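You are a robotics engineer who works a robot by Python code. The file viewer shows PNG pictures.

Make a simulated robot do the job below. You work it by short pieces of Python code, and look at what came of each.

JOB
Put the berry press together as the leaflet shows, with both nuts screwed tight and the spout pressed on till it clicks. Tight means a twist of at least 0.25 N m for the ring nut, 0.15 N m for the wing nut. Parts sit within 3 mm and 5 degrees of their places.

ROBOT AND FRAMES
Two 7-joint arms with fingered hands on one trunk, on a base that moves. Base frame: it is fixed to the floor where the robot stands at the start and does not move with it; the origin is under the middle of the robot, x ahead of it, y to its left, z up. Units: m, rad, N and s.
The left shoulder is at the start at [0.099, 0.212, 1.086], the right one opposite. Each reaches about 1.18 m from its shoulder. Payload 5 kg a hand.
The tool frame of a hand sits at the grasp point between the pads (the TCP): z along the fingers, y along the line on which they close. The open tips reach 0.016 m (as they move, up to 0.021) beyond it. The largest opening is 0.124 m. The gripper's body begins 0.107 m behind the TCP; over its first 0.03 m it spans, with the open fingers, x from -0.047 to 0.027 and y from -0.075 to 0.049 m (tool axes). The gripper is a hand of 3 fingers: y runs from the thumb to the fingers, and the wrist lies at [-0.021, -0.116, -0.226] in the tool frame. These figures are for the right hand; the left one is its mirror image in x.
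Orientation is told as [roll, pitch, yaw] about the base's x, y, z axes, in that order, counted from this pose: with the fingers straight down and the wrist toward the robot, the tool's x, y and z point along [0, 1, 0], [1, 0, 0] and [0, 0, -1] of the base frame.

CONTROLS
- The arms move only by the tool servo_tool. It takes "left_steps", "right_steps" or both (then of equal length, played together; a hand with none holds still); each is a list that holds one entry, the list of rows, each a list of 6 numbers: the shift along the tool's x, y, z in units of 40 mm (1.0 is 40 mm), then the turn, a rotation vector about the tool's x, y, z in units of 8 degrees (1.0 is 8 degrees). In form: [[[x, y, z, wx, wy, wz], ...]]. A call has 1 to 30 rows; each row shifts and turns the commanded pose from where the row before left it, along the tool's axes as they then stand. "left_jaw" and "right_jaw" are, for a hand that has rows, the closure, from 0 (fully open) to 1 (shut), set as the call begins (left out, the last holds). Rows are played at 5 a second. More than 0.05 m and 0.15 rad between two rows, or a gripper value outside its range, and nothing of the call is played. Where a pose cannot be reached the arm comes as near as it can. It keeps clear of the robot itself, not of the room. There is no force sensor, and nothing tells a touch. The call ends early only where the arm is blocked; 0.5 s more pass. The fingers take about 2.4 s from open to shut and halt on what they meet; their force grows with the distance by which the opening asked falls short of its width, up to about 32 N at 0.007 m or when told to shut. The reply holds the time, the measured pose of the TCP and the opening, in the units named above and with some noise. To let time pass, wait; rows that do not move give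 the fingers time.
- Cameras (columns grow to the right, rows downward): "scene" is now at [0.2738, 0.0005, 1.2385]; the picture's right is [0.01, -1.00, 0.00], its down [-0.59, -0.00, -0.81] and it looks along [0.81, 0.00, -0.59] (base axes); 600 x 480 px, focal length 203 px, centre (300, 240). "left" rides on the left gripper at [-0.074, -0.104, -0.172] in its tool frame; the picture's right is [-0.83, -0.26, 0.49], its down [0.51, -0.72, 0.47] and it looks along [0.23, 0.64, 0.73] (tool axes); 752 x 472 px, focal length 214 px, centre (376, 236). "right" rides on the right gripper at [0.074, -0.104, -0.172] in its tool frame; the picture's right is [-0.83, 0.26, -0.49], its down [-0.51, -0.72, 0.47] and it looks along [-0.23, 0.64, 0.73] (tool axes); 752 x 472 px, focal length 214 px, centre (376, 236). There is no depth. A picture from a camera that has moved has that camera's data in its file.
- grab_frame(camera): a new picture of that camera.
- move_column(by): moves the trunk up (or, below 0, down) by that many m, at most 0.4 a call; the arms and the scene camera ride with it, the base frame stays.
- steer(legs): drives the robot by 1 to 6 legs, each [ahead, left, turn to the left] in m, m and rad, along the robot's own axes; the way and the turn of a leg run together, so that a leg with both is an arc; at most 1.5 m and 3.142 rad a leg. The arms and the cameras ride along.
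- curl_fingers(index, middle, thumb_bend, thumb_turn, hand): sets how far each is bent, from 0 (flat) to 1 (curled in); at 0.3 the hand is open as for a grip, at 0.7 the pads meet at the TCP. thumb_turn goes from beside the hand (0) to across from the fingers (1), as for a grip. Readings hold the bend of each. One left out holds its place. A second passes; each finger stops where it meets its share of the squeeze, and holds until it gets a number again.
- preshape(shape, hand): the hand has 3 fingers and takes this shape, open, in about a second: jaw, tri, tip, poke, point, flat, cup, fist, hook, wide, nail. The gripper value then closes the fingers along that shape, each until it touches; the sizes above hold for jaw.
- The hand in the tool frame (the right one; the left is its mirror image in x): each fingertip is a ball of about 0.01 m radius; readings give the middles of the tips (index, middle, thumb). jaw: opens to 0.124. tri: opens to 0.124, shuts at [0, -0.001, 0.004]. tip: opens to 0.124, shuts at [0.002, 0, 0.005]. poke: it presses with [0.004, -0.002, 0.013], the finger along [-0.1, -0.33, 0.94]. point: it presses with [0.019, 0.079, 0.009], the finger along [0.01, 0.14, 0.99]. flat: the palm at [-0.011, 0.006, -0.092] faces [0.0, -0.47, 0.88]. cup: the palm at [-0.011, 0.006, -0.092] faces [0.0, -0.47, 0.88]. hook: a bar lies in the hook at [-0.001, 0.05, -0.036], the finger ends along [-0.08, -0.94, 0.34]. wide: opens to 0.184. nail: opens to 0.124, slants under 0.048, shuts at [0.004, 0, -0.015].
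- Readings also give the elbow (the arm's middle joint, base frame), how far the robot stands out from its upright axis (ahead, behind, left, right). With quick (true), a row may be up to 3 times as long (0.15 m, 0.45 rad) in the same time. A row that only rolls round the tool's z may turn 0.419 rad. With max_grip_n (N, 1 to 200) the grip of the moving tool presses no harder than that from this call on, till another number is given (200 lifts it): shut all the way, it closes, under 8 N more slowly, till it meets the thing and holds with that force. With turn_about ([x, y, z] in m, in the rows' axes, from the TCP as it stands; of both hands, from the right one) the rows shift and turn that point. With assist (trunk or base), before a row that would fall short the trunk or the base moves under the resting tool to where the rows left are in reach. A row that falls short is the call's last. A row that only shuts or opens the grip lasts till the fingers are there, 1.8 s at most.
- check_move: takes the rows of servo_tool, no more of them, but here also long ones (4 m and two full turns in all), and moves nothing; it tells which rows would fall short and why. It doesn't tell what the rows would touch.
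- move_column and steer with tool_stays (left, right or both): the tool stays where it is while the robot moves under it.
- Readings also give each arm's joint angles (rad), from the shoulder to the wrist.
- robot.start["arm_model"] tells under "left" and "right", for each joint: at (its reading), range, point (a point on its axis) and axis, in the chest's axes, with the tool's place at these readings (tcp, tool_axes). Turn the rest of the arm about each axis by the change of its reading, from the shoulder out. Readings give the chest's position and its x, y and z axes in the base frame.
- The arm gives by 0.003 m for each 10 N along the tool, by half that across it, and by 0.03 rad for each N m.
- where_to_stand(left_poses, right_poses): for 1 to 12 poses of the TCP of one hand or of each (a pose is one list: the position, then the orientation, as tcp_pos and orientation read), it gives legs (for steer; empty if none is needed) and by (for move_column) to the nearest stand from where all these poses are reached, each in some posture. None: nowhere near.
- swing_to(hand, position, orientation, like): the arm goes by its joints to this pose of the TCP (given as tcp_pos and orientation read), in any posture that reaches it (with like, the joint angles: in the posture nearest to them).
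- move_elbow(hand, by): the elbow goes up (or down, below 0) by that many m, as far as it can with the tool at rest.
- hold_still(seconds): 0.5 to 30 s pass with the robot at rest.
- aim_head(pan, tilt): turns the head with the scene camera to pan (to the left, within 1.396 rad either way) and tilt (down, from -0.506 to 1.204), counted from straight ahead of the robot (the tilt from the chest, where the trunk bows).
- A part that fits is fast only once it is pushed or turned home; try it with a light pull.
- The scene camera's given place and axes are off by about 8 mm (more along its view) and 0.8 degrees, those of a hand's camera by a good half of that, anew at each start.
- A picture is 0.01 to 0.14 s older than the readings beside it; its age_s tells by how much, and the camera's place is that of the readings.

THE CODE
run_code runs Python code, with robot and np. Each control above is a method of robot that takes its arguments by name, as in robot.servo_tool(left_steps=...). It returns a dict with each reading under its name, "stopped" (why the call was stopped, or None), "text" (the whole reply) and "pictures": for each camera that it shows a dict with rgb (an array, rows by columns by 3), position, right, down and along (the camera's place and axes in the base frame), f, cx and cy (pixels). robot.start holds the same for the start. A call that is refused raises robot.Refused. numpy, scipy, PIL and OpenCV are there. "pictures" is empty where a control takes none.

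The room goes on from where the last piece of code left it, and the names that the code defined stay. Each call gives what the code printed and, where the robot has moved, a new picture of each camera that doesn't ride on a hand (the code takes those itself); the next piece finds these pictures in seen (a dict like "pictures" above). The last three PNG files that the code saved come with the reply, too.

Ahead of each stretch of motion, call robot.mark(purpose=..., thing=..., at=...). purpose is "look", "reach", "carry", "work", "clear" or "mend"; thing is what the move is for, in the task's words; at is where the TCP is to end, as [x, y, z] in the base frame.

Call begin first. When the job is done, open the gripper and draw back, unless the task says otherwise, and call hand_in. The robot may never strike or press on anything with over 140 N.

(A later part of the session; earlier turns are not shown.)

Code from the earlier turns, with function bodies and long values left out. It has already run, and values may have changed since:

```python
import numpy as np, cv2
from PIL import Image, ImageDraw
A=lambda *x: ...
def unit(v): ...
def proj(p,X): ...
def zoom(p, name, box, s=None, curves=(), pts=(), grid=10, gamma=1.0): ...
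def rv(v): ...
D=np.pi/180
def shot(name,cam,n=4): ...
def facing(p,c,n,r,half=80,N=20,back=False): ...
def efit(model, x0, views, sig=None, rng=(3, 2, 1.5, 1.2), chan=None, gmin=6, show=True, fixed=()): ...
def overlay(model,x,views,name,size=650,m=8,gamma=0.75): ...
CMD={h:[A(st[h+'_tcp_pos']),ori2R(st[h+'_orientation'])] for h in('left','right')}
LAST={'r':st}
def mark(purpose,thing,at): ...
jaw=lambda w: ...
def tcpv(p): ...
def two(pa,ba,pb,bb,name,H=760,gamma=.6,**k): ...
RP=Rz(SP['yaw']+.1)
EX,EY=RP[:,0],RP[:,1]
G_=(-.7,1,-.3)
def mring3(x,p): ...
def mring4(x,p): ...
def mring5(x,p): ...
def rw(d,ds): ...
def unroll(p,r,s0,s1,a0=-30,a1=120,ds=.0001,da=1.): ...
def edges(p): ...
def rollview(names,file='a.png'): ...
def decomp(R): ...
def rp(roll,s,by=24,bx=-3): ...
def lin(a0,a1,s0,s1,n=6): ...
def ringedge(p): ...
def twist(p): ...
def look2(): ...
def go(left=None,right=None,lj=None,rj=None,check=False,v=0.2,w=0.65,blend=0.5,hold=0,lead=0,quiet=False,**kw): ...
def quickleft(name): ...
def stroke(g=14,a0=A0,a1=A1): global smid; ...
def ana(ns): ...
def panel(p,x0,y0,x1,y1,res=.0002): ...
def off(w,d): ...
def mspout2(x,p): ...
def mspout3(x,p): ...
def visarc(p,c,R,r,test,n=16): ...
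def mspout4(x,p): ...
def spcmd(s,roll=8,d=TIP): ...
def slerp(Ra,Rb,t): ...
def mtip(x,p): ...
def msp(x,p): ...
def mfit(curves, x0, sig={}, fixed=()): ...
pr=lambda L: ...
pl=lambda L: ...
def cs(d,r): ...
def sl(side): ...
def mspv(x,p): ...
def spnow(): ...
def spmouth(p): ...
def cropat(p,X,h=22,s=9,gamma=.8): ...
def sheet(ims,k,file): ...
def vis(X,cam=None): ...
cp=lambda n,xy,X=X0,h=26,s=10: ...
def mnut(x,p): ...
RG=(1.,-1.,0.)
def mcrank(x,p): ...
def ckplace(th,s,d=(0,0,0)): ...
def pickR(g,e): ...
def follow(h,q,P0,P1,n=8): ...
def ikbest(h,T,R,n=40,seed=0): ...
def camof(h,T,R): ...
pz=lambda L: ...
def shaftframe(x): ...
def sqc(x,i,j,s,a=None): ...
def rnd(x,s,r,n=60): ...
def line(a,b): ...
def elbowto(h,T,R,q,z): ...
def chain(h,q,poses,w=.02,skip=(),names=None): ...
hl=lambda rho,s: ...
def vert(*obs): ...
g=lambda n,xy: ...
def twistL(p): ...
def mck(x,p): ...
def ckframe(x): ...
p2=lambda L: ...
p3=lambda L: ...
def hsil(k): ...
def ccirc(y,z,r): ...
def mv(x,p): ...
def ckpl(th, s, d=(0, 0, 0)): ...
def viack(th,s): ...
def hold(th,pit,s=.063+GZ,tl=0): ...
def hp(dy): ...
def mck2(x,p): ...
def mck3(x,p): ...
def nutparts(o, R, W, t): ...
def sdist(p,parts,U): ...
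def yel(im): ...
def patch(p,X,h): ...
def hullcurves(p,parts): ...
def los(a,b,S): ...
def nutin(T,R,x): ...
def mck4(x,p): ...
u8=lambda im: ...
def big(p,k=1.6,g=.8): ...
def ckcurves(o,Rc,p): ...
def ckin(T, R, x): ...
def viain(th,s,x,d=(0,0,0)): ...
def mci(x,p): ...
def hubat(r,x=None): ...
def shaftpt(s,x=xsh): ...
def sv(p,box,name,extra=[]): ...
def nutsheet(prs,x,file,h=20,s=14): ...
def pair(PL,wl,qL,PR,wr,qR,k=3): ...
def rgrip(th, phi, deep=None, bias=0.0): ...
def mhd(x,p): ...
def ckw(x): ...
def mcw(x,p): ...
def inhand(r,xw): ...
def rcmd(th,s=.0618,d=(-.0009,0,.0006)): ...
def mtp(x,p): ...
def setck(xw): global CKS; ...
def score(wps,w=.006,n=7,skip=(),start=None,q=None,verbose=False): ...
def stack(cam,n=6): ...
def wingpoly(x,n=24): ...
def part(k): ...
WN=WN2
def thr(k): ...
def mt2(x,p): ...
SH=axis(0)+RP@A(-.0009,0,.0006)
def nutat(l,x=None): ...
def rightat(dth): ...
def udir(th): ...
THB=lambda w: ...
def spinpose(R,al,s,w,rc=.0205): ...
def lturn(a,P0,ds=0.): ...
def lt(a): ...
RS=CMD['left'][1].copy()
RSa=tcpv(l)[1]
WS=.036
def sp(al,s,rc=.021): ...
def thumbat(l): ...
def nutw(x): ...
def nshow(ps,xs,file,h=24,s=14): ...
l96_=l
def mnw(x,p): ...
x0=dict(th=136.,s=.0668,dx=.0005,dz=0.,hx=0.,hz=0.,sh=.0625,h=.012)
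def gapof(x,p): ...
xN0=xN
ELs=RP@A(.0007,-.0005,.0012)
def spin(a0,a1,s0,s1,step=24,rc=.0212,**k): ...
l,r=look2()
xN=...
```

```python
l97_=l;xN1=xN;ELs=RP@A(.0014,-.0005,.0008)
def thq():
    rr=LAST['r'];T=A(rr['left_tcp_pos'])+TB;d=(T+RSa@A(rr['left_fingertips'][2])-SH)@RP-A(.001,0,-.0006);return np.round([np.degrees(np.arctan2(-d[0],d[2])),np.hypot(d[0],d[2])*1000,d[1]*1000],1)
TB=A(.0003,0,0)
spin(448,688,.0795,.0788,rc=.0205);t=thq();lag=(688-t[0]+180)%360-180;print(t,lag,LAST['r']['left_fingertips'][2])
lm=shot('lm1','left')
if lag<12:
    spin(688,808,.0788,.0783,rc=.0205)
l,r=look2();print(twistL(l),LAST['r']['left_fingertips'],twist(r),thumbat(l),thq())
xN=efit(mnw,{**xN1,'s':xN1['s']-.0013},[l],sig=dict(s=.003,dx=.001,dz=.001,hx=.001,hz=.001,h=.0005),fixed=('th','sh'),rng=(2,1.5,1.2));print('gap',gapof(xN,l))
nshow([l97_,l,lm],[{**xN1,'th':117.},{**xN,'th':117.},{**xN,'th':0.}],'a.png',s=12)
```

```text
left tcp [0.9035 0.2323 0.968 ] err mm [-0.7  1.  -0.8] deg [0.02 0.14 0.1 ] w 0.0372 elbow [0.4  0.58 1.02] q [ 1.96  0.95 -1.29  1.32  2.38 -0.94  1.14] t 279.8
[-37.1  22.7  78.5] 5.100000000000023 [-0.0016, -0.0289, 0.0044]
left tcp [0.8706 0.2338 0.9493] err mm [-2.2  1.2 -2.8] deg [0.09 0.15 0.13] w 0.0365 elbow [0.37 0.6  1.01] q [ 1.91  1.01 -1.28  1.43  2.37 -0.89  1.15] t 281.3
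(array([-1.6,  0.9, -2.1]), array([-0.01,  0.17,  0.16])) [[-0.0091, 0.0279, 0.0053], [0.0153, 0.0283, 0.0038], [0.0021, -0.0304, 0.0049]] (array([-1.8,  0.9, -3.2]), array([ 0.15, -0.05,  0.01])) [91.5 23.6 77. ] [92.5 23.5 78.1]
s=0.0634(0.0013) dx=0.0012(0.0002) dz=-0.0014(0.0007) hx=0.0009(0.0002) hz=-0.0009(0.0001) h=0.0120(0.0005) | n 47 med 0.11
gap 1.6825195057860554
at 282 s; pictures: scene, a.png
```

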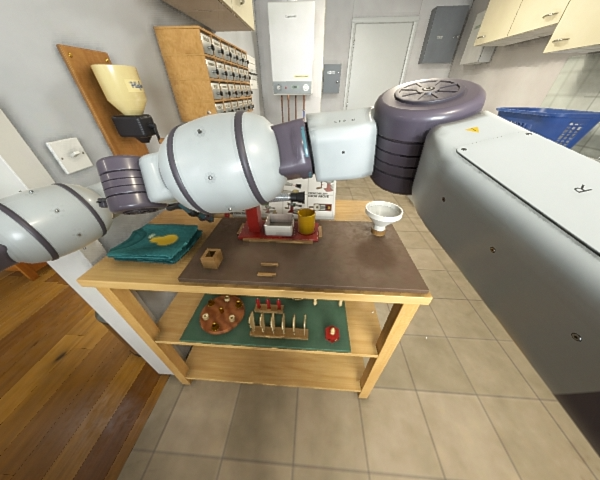

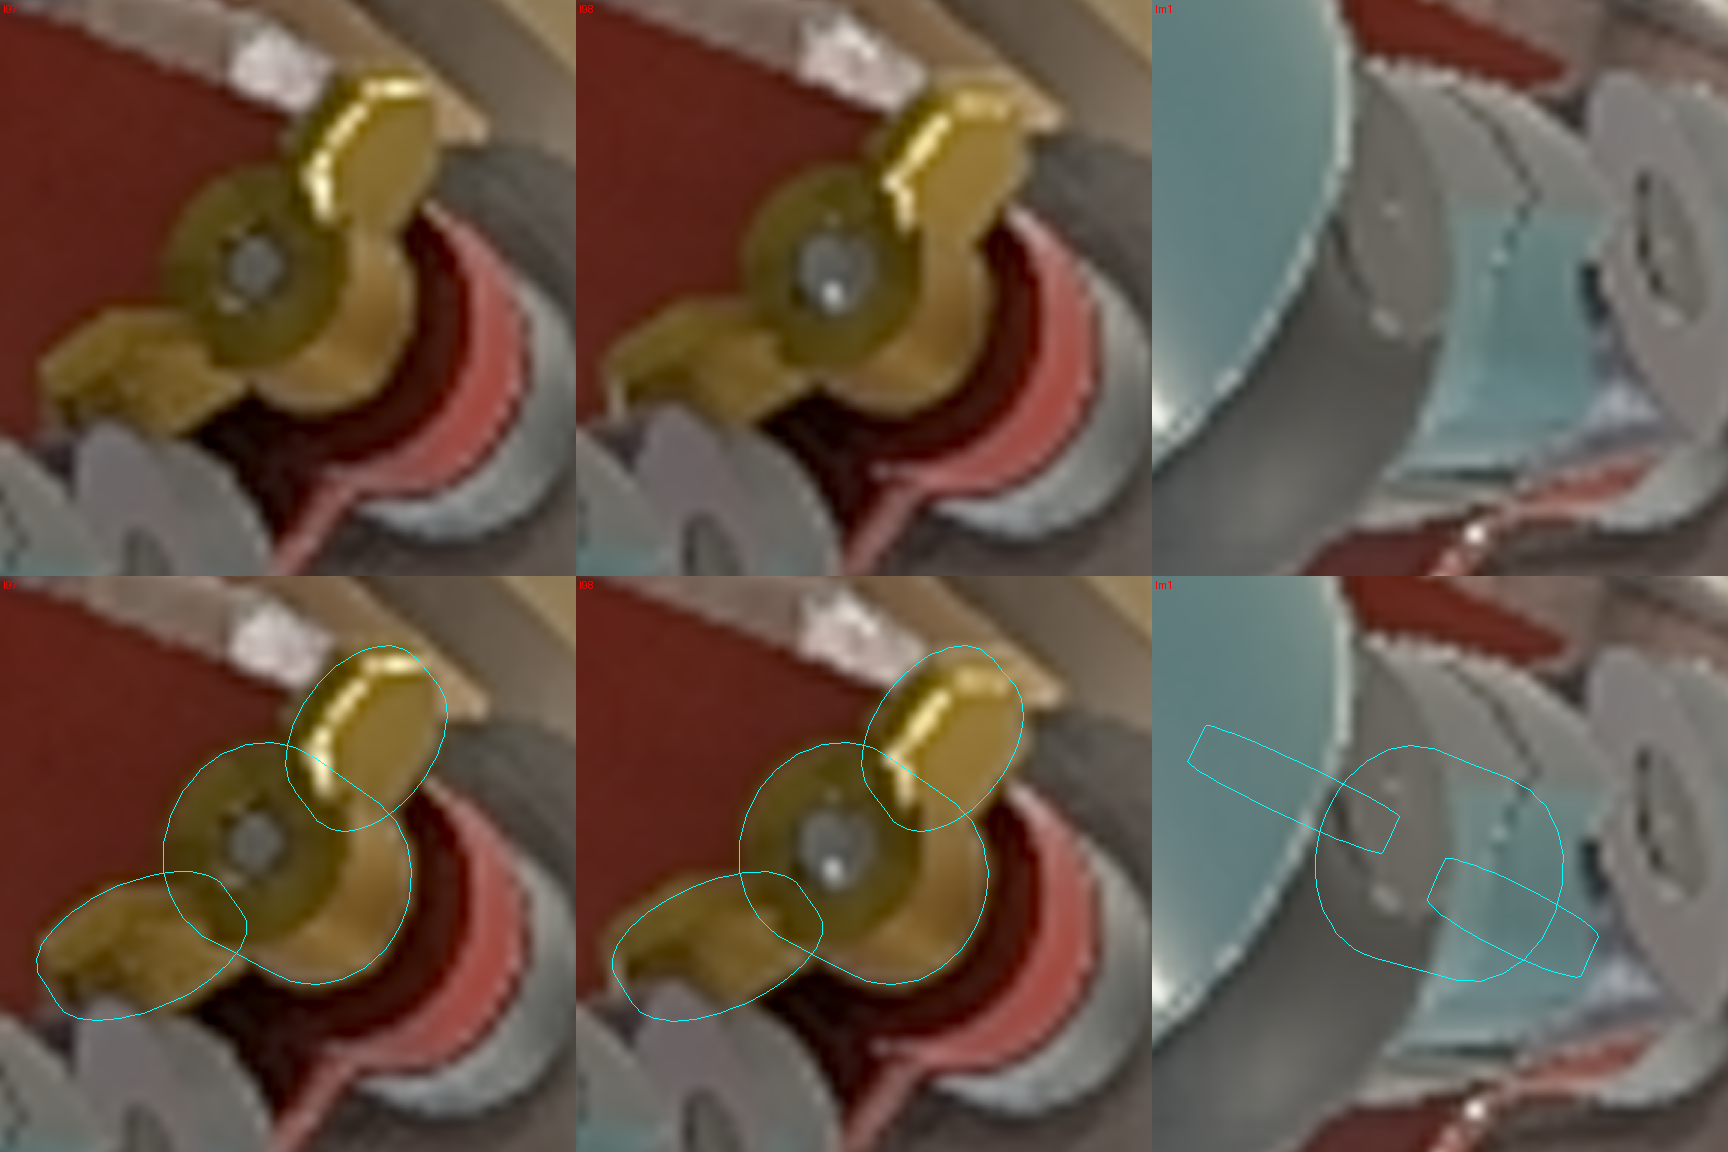

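```python
l98_=l;xN2=xN;ELs=RP@A(.0016,-.0005,.001);AL=808
def step(da,s,rc=.0202):
    global AL
    spin(AL,AL+da,s+.00125*da/360,s,rc=rc,quiet=True);AL+=da;t=thq();lag=(AL-t[0]+180)%360-180
    print(AL,t,'lag %.1f'%lag,LAST['r']['left_fingertips'][2],np.round((A(LAST['r']['left_tcp_pos'])-CMD['left'][0])@RP*1000,1));return lag
for da,s in((264,.0775),(48,.0773),(48,.0772)):
    if step(da,s)>12: break
l,r=look2();print(twistL(l),twist(r),thumbat(l))
xN=efit(mnw,{**xN2,'s':xN2['s']-.0012},[l],sig=dict(s=.003,dx=.001,dz=.001,hx=.001,hz=.001,h=.0005),fixed=('th','sh'),rng=(2,1.5,1.2));print('gap',gapof(xN,l))
nshow([l98_,l],[{**xN2,'th':121.},{**xN,'th':121.}],'a.png',s=14)
```

```text
1072 [-10.5  22.8  79.2] lag 2.5 [-0.0031, -0.0298, 0.002] [-1.   1.2 -2.2]
1120 [35.  20.7 75.3] lag 5.0 [-0.0005, -0.0295, 0.0042] [ 0.5 -0.3 -1.2]
1168 [88.5 22.4 76.3] lag -0.5 [0.001, -0.0297, 0.0041] [-1.5  0.6 -1.9]
(array([-1.1,  1.5, -1.2]), array([-0.03,  0.16,  0.16])) (array([-1.9,  1.6, -3.7]), array([ 0.1 , -0.01, -0.03])) [87.9 21.2 77.2]
s=0.0619(0.0013) dx=-0.0001(0.0002) dz=-0.0019(0.0007) hx=0.0001(0.0002) hz=-0.0008(0.0001) h=0.0120(0.0005) | n 47 med 0.10
gap 1.238342961770764
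at 286 s; pictures: scene, a.png
```

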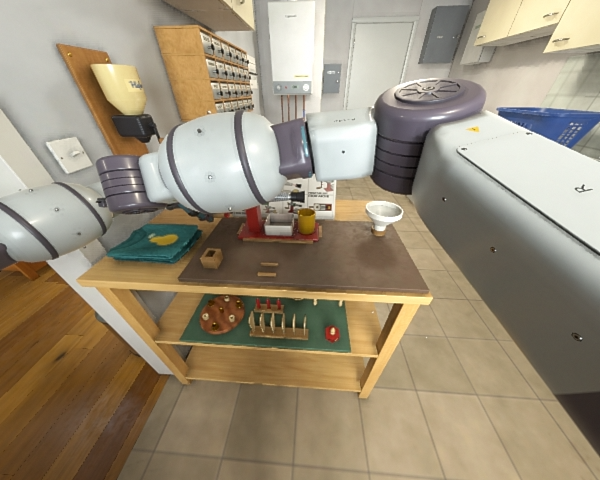

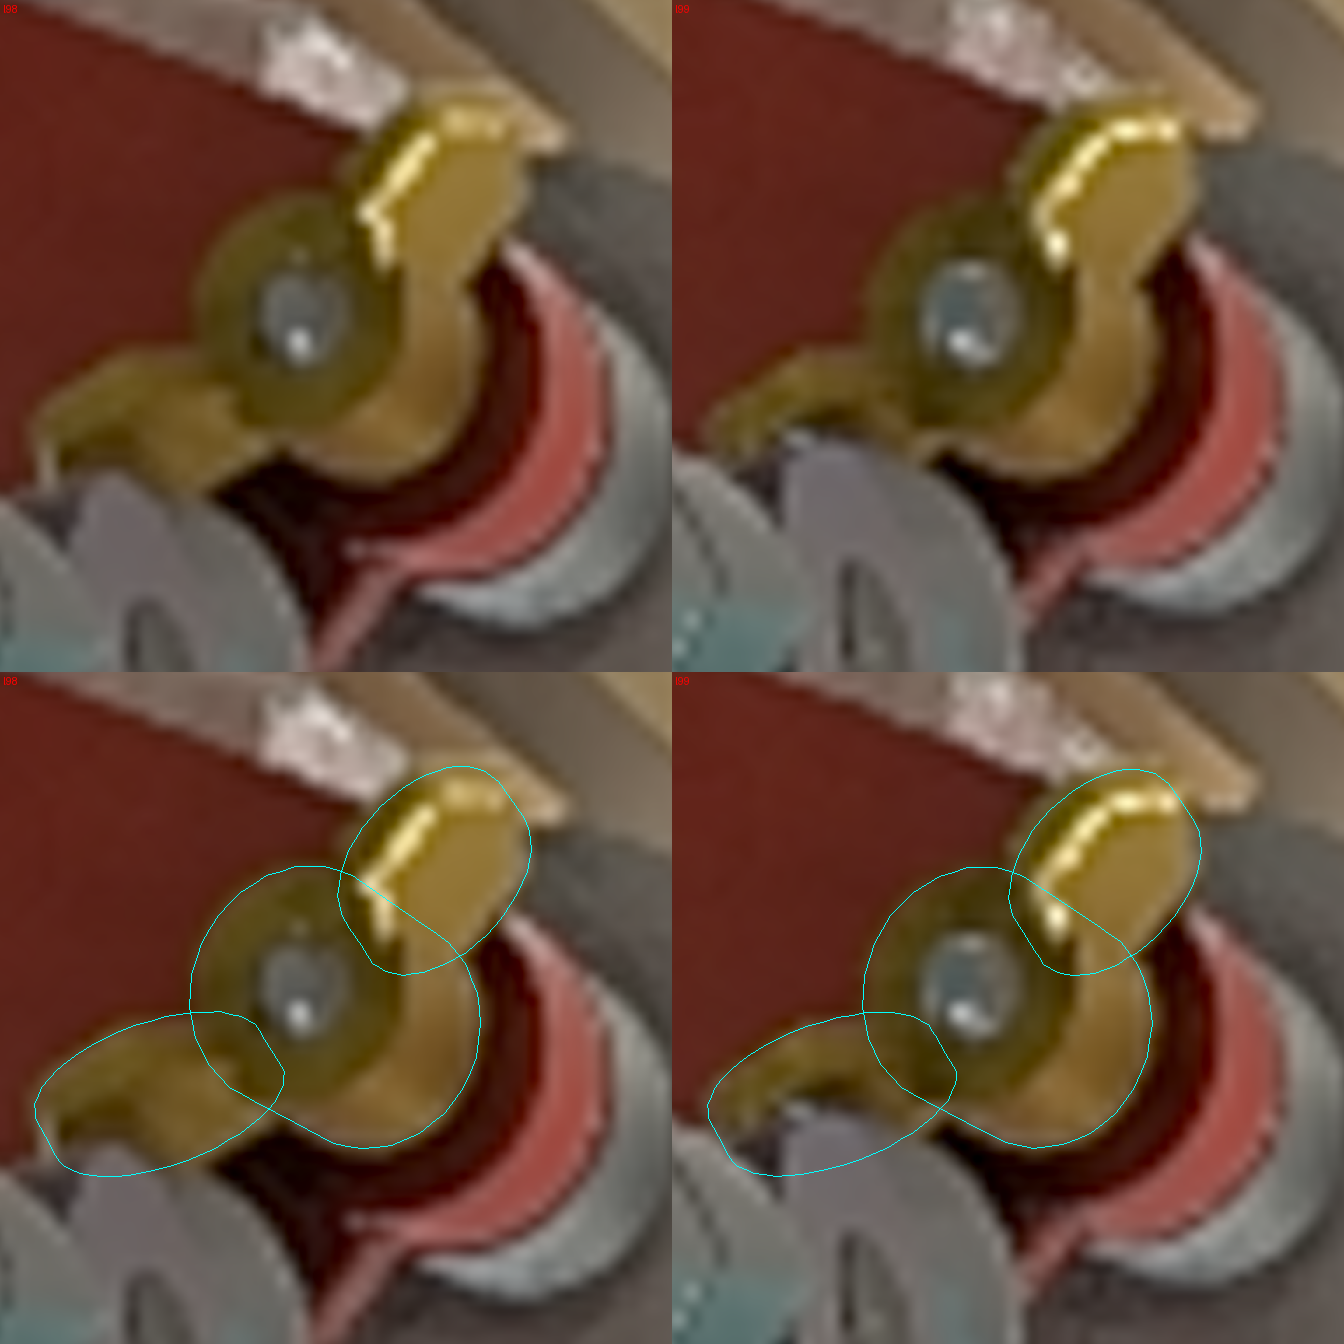

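```python
l99_=l;xN3=xN;ELs=RP@A(.0012,-.0005,.0008)
mark('work','wing nut',sp(AL+360,.0765)[0])
for i in range(6):
    if step(60,.077-.0001*i)>12: break
l,r=look2();print(twistL(l),twist(r),thumbat(l))
if AL%360==88:
    xN=efit(mnw,{**xN3,'s':xN3['s']-.0008},[l],sig=dict(s=.003,dx=.001,dz=.001,hx=.001,hz=.001,h=.0005),fixed=('th','sh'),rng=(2,1.5,1.2));print('gap',gapof(xN,l))
nshow([l99_,l],[{**xN3,'th':121.},{**xN,'th':thumbat(l)[0]+32}],'a.png',s=14)
```

```text
1228 [143.8  23.6  78. ] lag 4.2 [0.001, -0.0287, 0.0036] [-2.9  2.1 -2.8]
1288 [-154.7   23.4   78.7] lag 2.7 [0.0009, -0.0274, 0.0037] [-0.1  3.  -3.3]
1348 [-94.9  22.5  76.2] lag 2.9 [-0.0006, -0.0282, 0.0042] [ 1.1  1.1 -2.8]
1408 [-30.5  21.2  78. ] lag -1.5 [-0.0011, -0.0298, 0.005] [-0.3  3.8 -2. ]
1468 [23.7 20.9 74.8] lag 4.3 [-0.0011, -0.0298, 0.005] [ 0.7  0.7 -1.9]
1528 [77.2 23.5 77.3] lag 10.8 [-0.0002, -0.0323, 0.0041] [-0.8  2.4  0.2]
(array([-0.2,  1.7,  0.5]), array([-0.1 ,  0.24,  0.24])) (array([-2.4,  1.5, -3.6]), array([ 0.09, -0.03, -0.06])) [76.8 22.2 76.8]
s=0.0614(0.0012) dx=-0.0007(0.0002) dz=-0.0017(0.0007) hx=-0.0003(0.0001) hz=-0.0011(0.0001) h=0.0120(0.0005) | n 48 med 0.06
gap 0.06376379611720785
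at 293 s; pictures: scene, a.png
```

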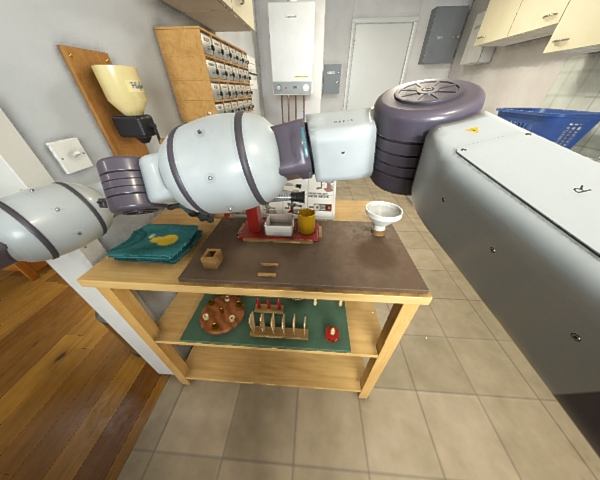

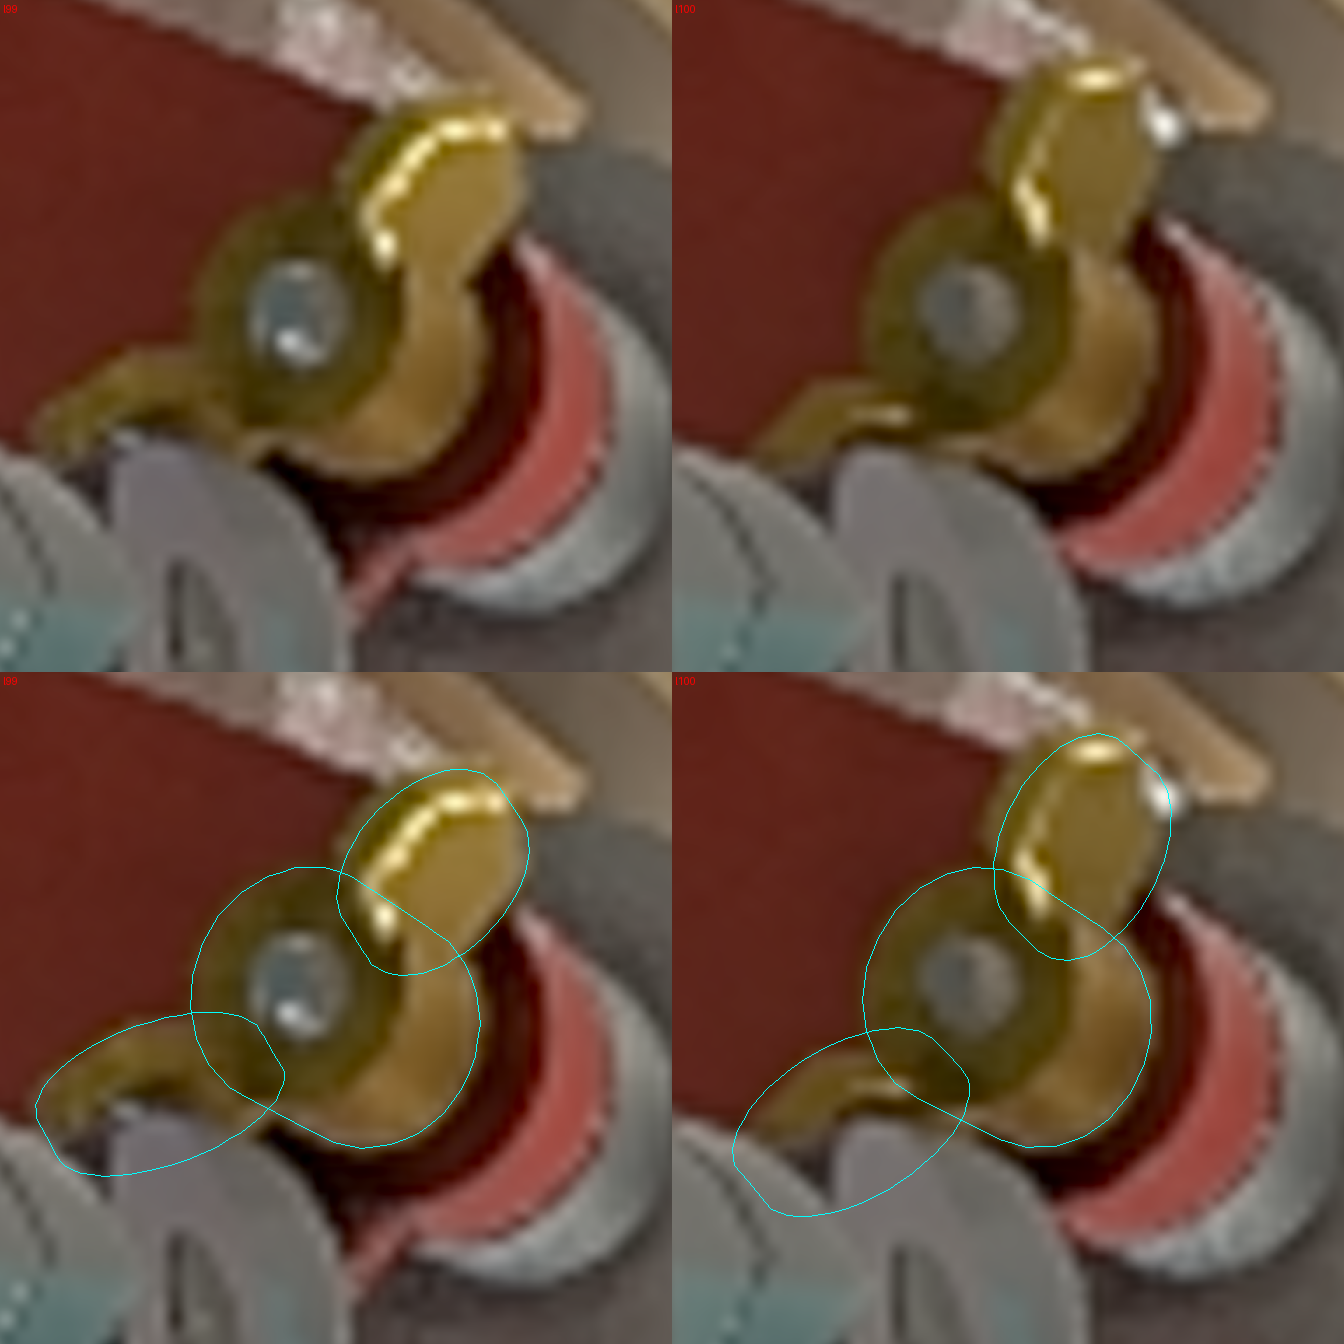

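```python
l100_,r100_=l,r;xN4=xN
step(20,.0765,rc=.0188)
l,r=look2();print(twistL(l),twist(r),thumbat(l),LAST['r']['right_fingertips'])
xN=efit(mnw,xN4,[l],sig=dict(s=.003,dx=.001,dz=.001,hx=.001,hz=.001,h=.0005),fixed=('th','sh'),rng=(2,1.5,1.2));print('gap',gapof(xN,l))
nshow([l100_,l],[{**xN4,'th':105.},{**xN,'th':110.}],'a.png',s=14)
two(r87,(340,235,410,320),r,(340,235,410,320),'b.png',H=600,gamma=.7)
```

```text
1548 [91.7 21.4 76.7] lag 16.3 [0.0002, -0.031, 0.0037] [-2.1  1.3  2.1]
(array([-1.3,  1.6,  2.5]), array([-0.2 ,  0.23,  0.18])) (array([-2.5,  1.7, -2.7]), array([ 0.17,  0.02, -0.02])) [92.3 19.8 77.1] [[0.0074, 0.0159, 0.0051], [-0.0161, 0.0173, 0.0052], [0.0003, -0.0233, 0.0042]]
s=0.0614(0.0015) dx=-0.0003(0.0002) dz=-0.0027(0.0008) hx=-0.0001(0.0002) hz=-0.0019(0.0001) h=0.0120(0.0005) | n 47 med 0.07
gap 0.22057109285261917
b.png box (340, 235, 410, 320) scale 7.059
b.png box (340, 235, 410, 320) scale 7.059
at 294 s; pictures: scene, a.png, b.png
```

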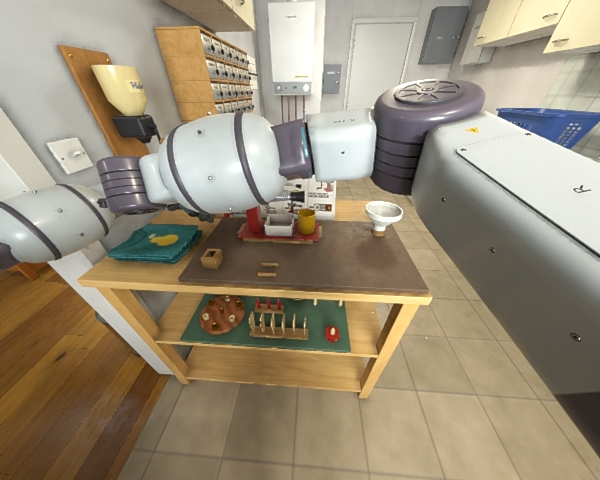

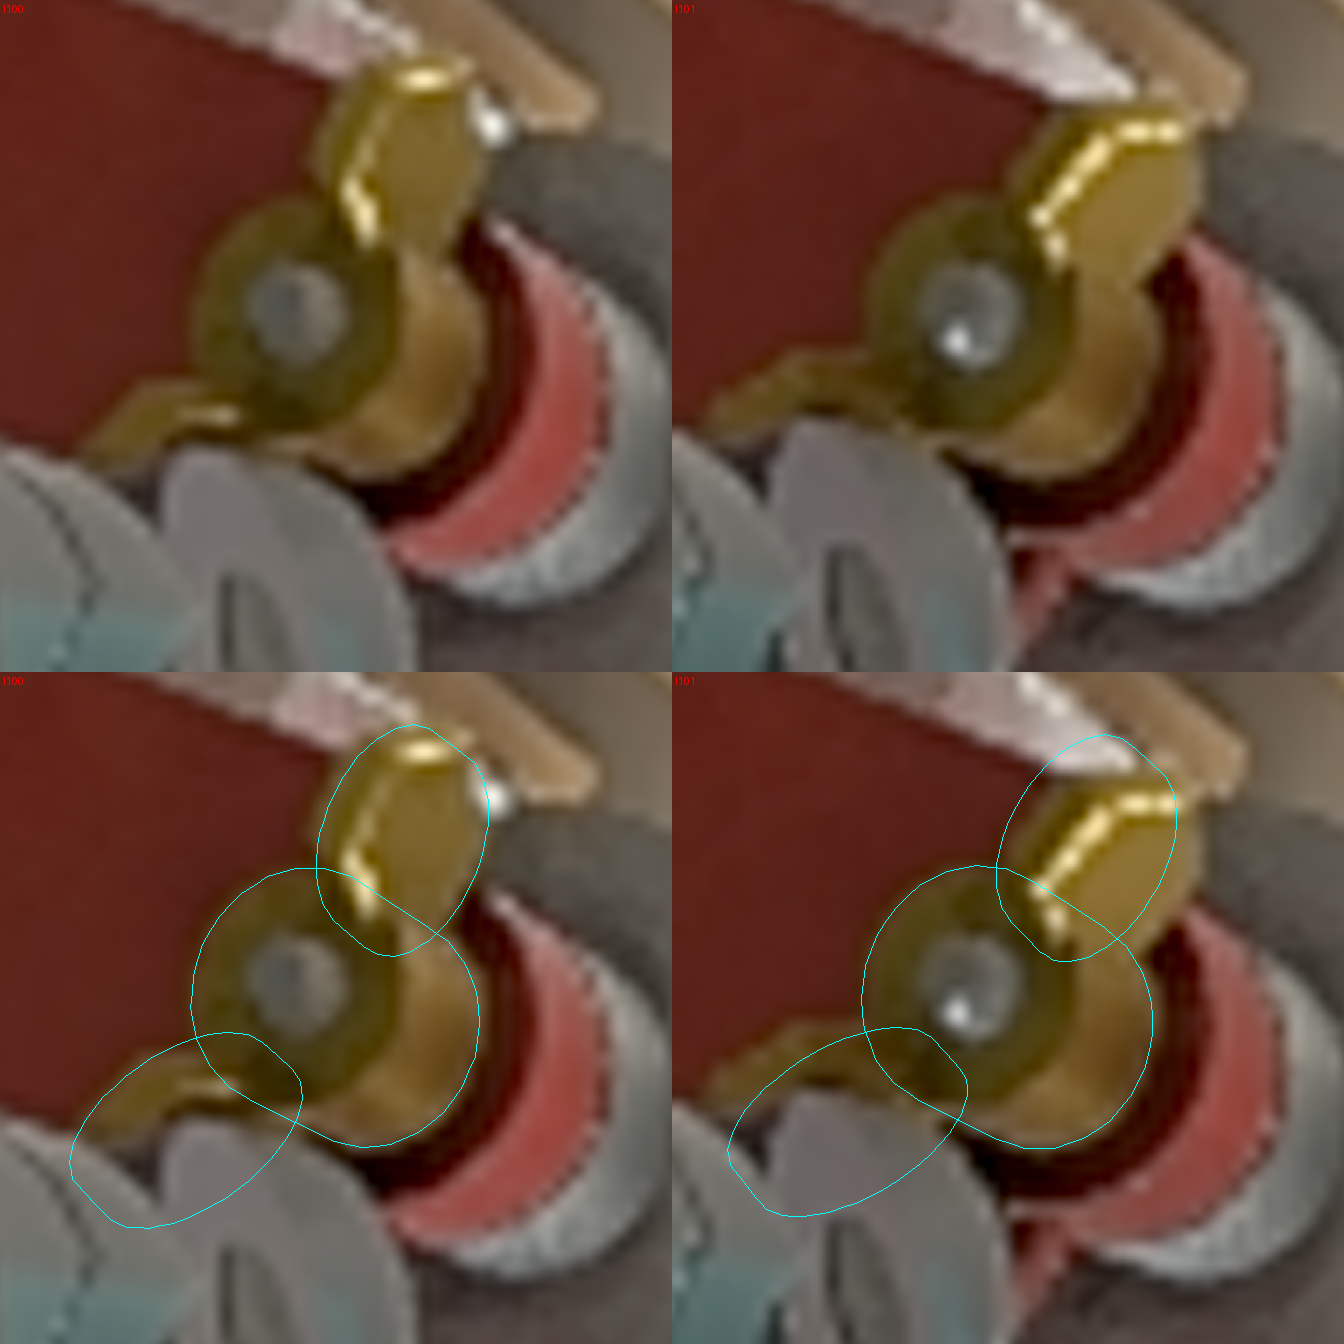

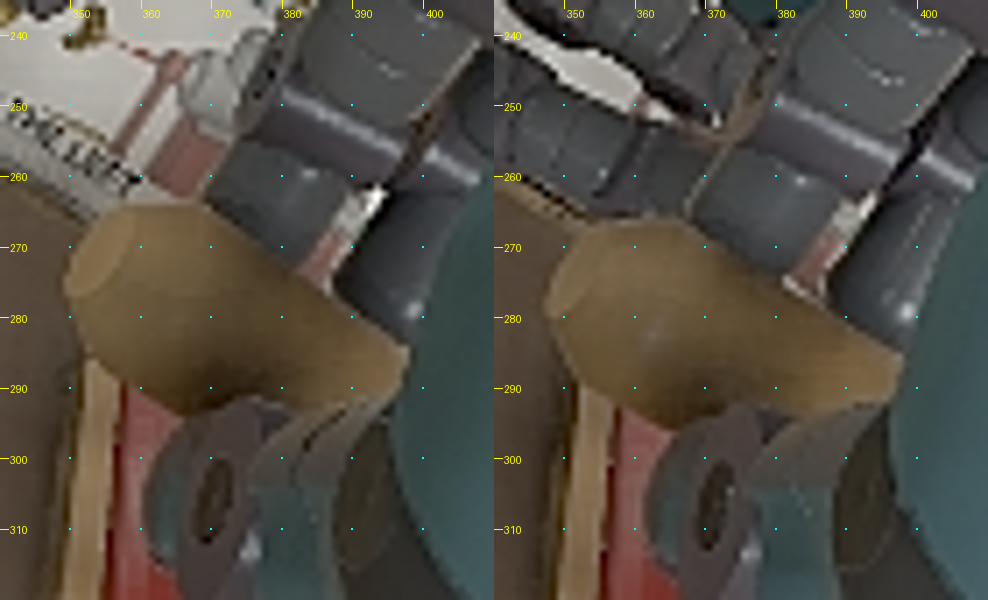

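```python
l101_,r101_=l,r;xN5=xN
step(8,.0765,rc=.0188)
l,r=look2();print(twistL(l),twist(r),thumbat(l),LAST['r']['right_fingertips'])
xN=efit(mnw,xN5,[l],sig=dict(s=.003,dx=.001,dz=.001,hx=.001,hz=.001,h=.0005),fixed=('th','sh'),rng=(2,1.5,1.2));print('gap',gapof(xN,l))
nshow([l101_,l],[{**xN5,'th':124.},{**xN,'th':124.}],'a.png',s=14)
two(r101_,(340,235,410,320),r,(340,235,410,320),'b.png',H=600,gamma=.7)
```

```text
1556 [98.4 19.9 76.4] lag 17.6 [0.0002, -0.031, 0.0037] [-1.4  1.   2.2]
(array([-1.5,  1.6,  2.5]), array([-0.19,  0.19,  0.12])) (array([-2.5,  1.6, -2.3]), array([ 0.22, -0.07, -0.01])) [99.5 19.3 77.2] [[0.0074, 0.0159, 0.0051], [-0.0161, 0.0173, 0.0052], [0.0003, -0.0233, 0.0042]]
s=0.0615(0.0013) dx=-0.0001(0.0002) dz=-0.0028(0.0007) hx=0.0000(0.0002) hz=-0.0022(0.0001) h=0.0120(0.0005) | n 46 med 0.08
gap 0.2508764890417682
b.png box (340, 235, 410, 320) scale 7.059
b.png box (340, 235, 410, 320) scale 7.059
at 295 s; pictures: scene, a.png, b.png
```

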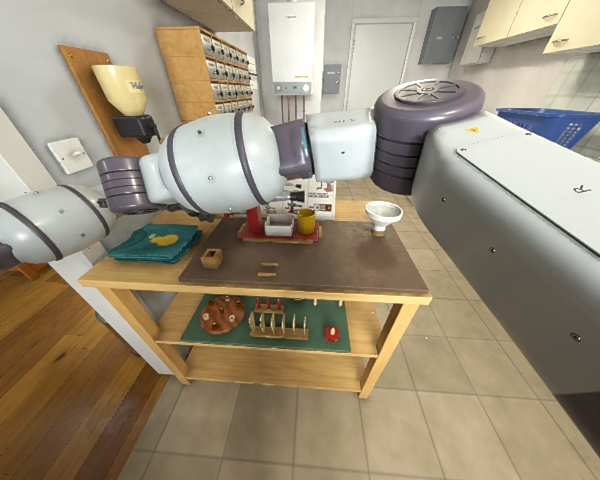

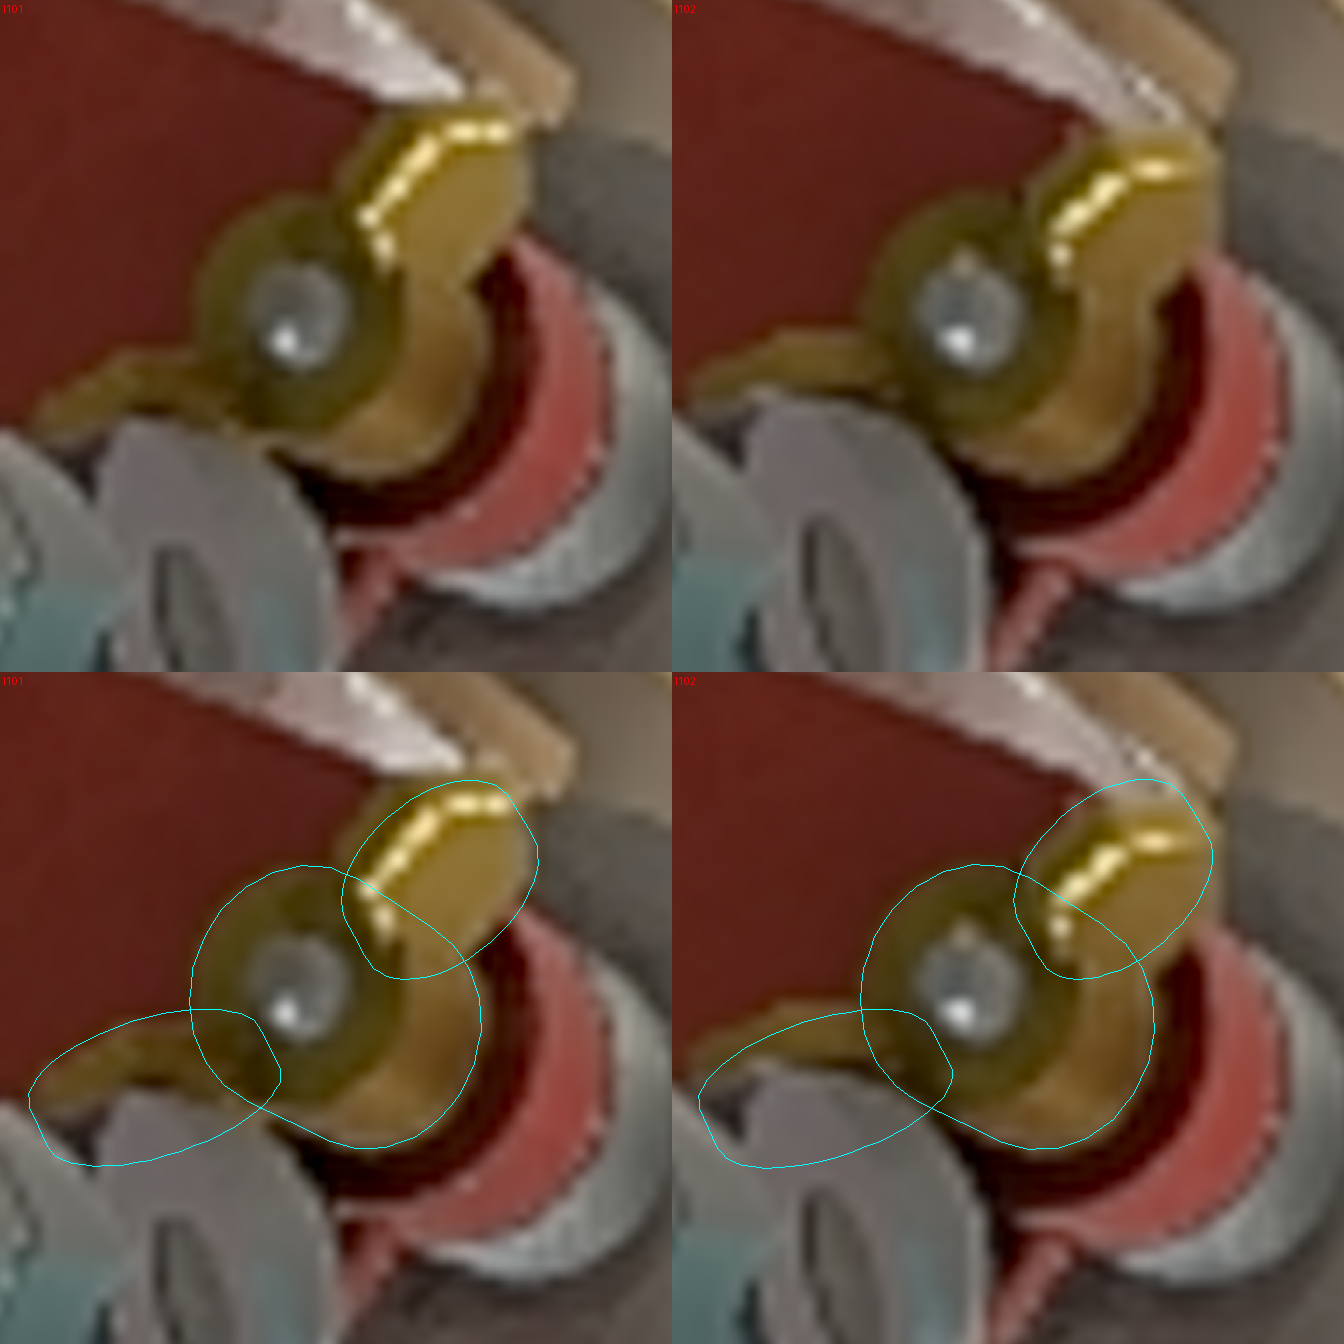

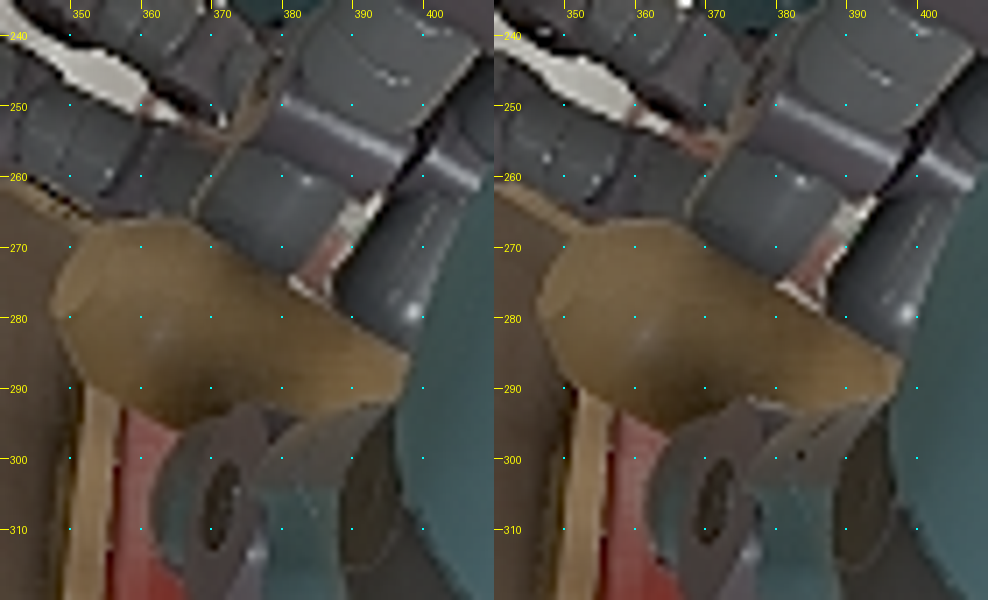

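```python
l102_,r102_=l,r;xN6=xN
SHn=SH+RP@A(.0005,0,-.0005)
Rg=rv(-EY*(-2.5)*D)@RS;Rga=rv(-EY*(-2.5)*D)@RSa
Tgn=SHn+EY*.0808-Rga@A(.004,.0012,0)+RP@A(.0005,-.001,.0018)
mark('reach','wing nut',Tgn)
go(left=[sp(75,.0768,.021)+(.04,),(Tgn,Rg,.04)],blend=.2,quiet=True)
l,r=look2();print('free',twistL(l),twist(r));l103_,r103_=l,r
go(left=[],lj=1,max_grip_n=30,hold=3)
l,r=look2();print('shut',twistL(l),twist(r),LAST['r']['left_fingertips'])
xN=efit(mnw,{**xN4,'s':.0625,'dz':-.0005,'hz':-.0005},[l103_],sig=dict(s=.003,dx=.001,dz=.001,hx=.001,hz=.001,h=.0005),fixed=('th','sh'),rng=(2,1.5,1.2));print('gap',gapof(xN,l103_))
nshow([l103_,l],[{**xN,'th':133.},{**xN,'th':133.}],'a.png',s=14)
two(r102_,(340,235,410,320),r,(340,235,410,320),'b.png',H=600,gamma=.7)
```

```text
free (array([-1. ,  0.7, -1.7]), array([-0.12, -0.11,  0.19])) (array([-1.6,  1.4, -2.3]), array([ 0.21, -0.08, -0.01]))
left tcp [0.8745 0.234  0.9757] err mm [-1.3  2.1 -0.6] deg [-0.26 -0.19  0.07] w 0.0027 elbow [0.38 0.6  1.03] q [ 1.97  1.01 -1.31  1.41  2.38 -0.93  1.21] t 299.6
shut (array([-0.9,  2. , -0.5]), array([-0.3 , -0.19,  0.1 ])) (array([-2. ,  1.4, -2.5]), array([ 0.22, -0.07, -0.04])) [[-0.0085, 0.01, 0.0057], [0.0158, 0.0113, 0.0046], [-0.001, -0.0097, 0.003]]
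s=0.0583(0.0017) dx=0.0004(0.0002) dz=0.0000(0.0010) hx=0.0010(0.0002) hz=-0.0013(0.0001) h=0.0178(0.0004) | n 55 med 0.13
gap -6.195409133686938
b.png box (340, 235, 410, 320) scale 7.059
b.png box (340, 235, 410, 320) scale 7.059
at 300 s; pictures: scene, a.png, b.png
```

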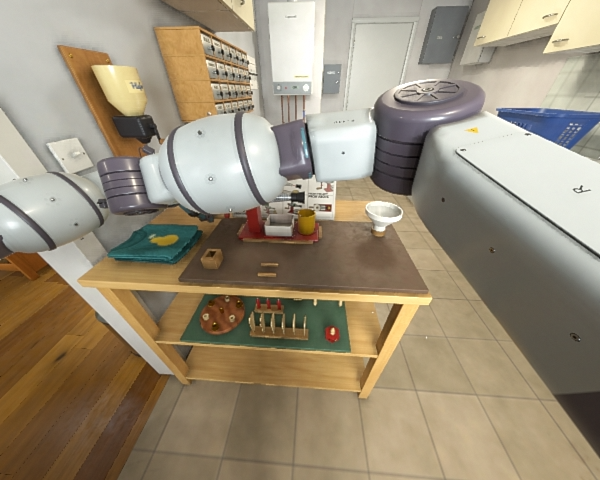

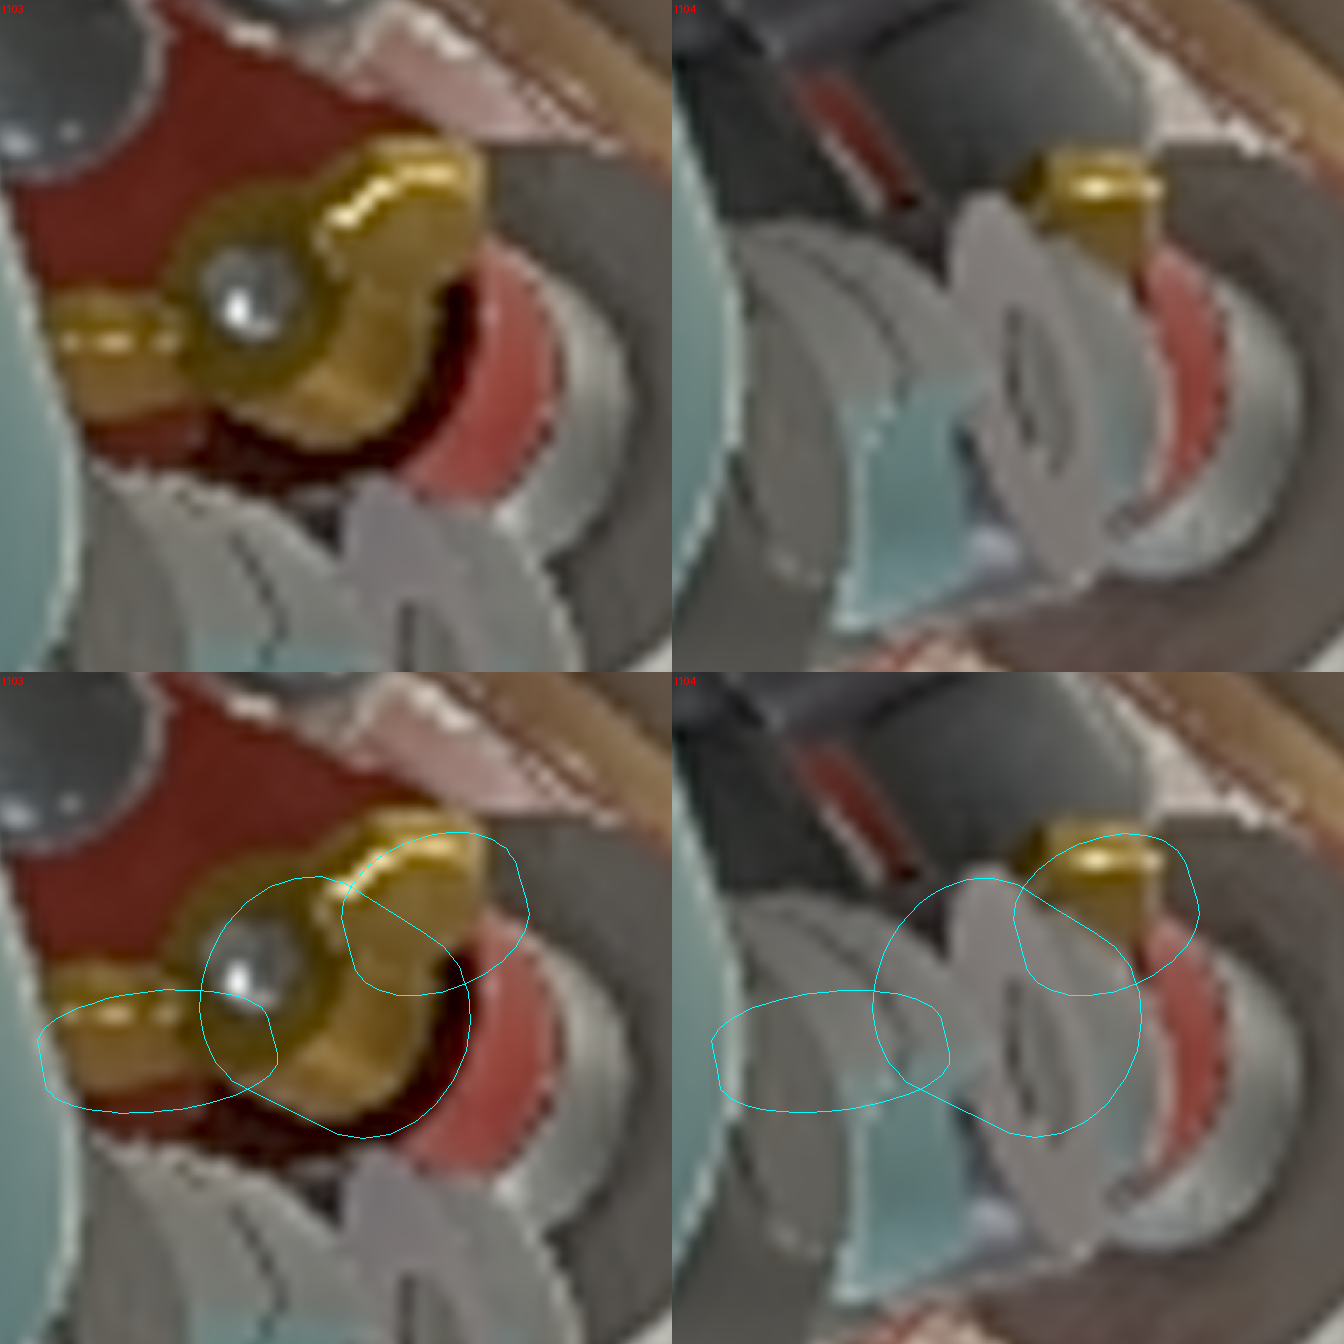

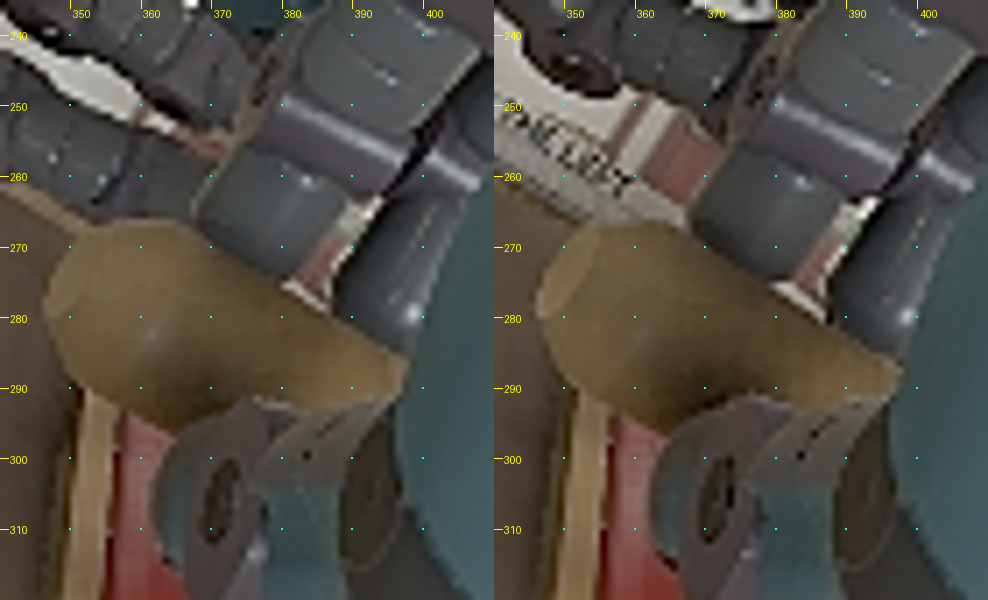

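```python
l104_,r104_=l,r;TG,RG_=tcpv(l);ELg=CMD['left'][0]-TG;RLg=CMD['left'][1]@RG_.T
ELg=ELg+RP@A(0,.0005,.0007)
def lt2(a):
    Q=rv(-EY*a*D);return SHn+Q@(TG-SHn)+ELg,RLg@Q@RG_
mark('work','wing nut',lt2(12)[0])
go(left=[lt2(12)+(.1,.6)],blend=.1)
l,r=look2();print(twistL(l),twist(r),LAST['r']['left_fingertips'])
Image.fromarray(np.hstack([zoom(p,'a.png',(355,262,405,312),s=14,gamma=.7) for p in(l104_,l)])).save('a.png')
two(r104_,(340,235,410,320),r,(340,235,410,320),'b.png',H=600,gamma=.7)
```

```text
left tcp [0.8733 0.2354 0.9743] err mm [-1.4  3.  -3. ] deg [ 0.15  0.01 -0.07] w 0.002 elbow [0.36 0.61 1.01] q [ 1.88  1.02 -1.22  1.45  2.4  -0.82  1.  ] t 301.0
(array([-0.4,  2.8, -2.1]), array([ 0.07, -0.06, -0.03])) (array([-2.1,  1.7, -2.9]), array([ 0.12, -0.07,  0.02])) [[-0.0067, 0.0073, 0.0035], [0.0155, 0.0087, 0.0039], [0.001, -0.0061, 0.0012]]
a.png box (355, 262, 405, 312) scale 14
a.png box (355, 262, 405, 312) scale 14
b.png box (340, 235, 410, 320) scale 7.059
b.png box (340, 235, 410, 320) scale 7.059
at 301 s; pictures: scene, a.png, b.png
```

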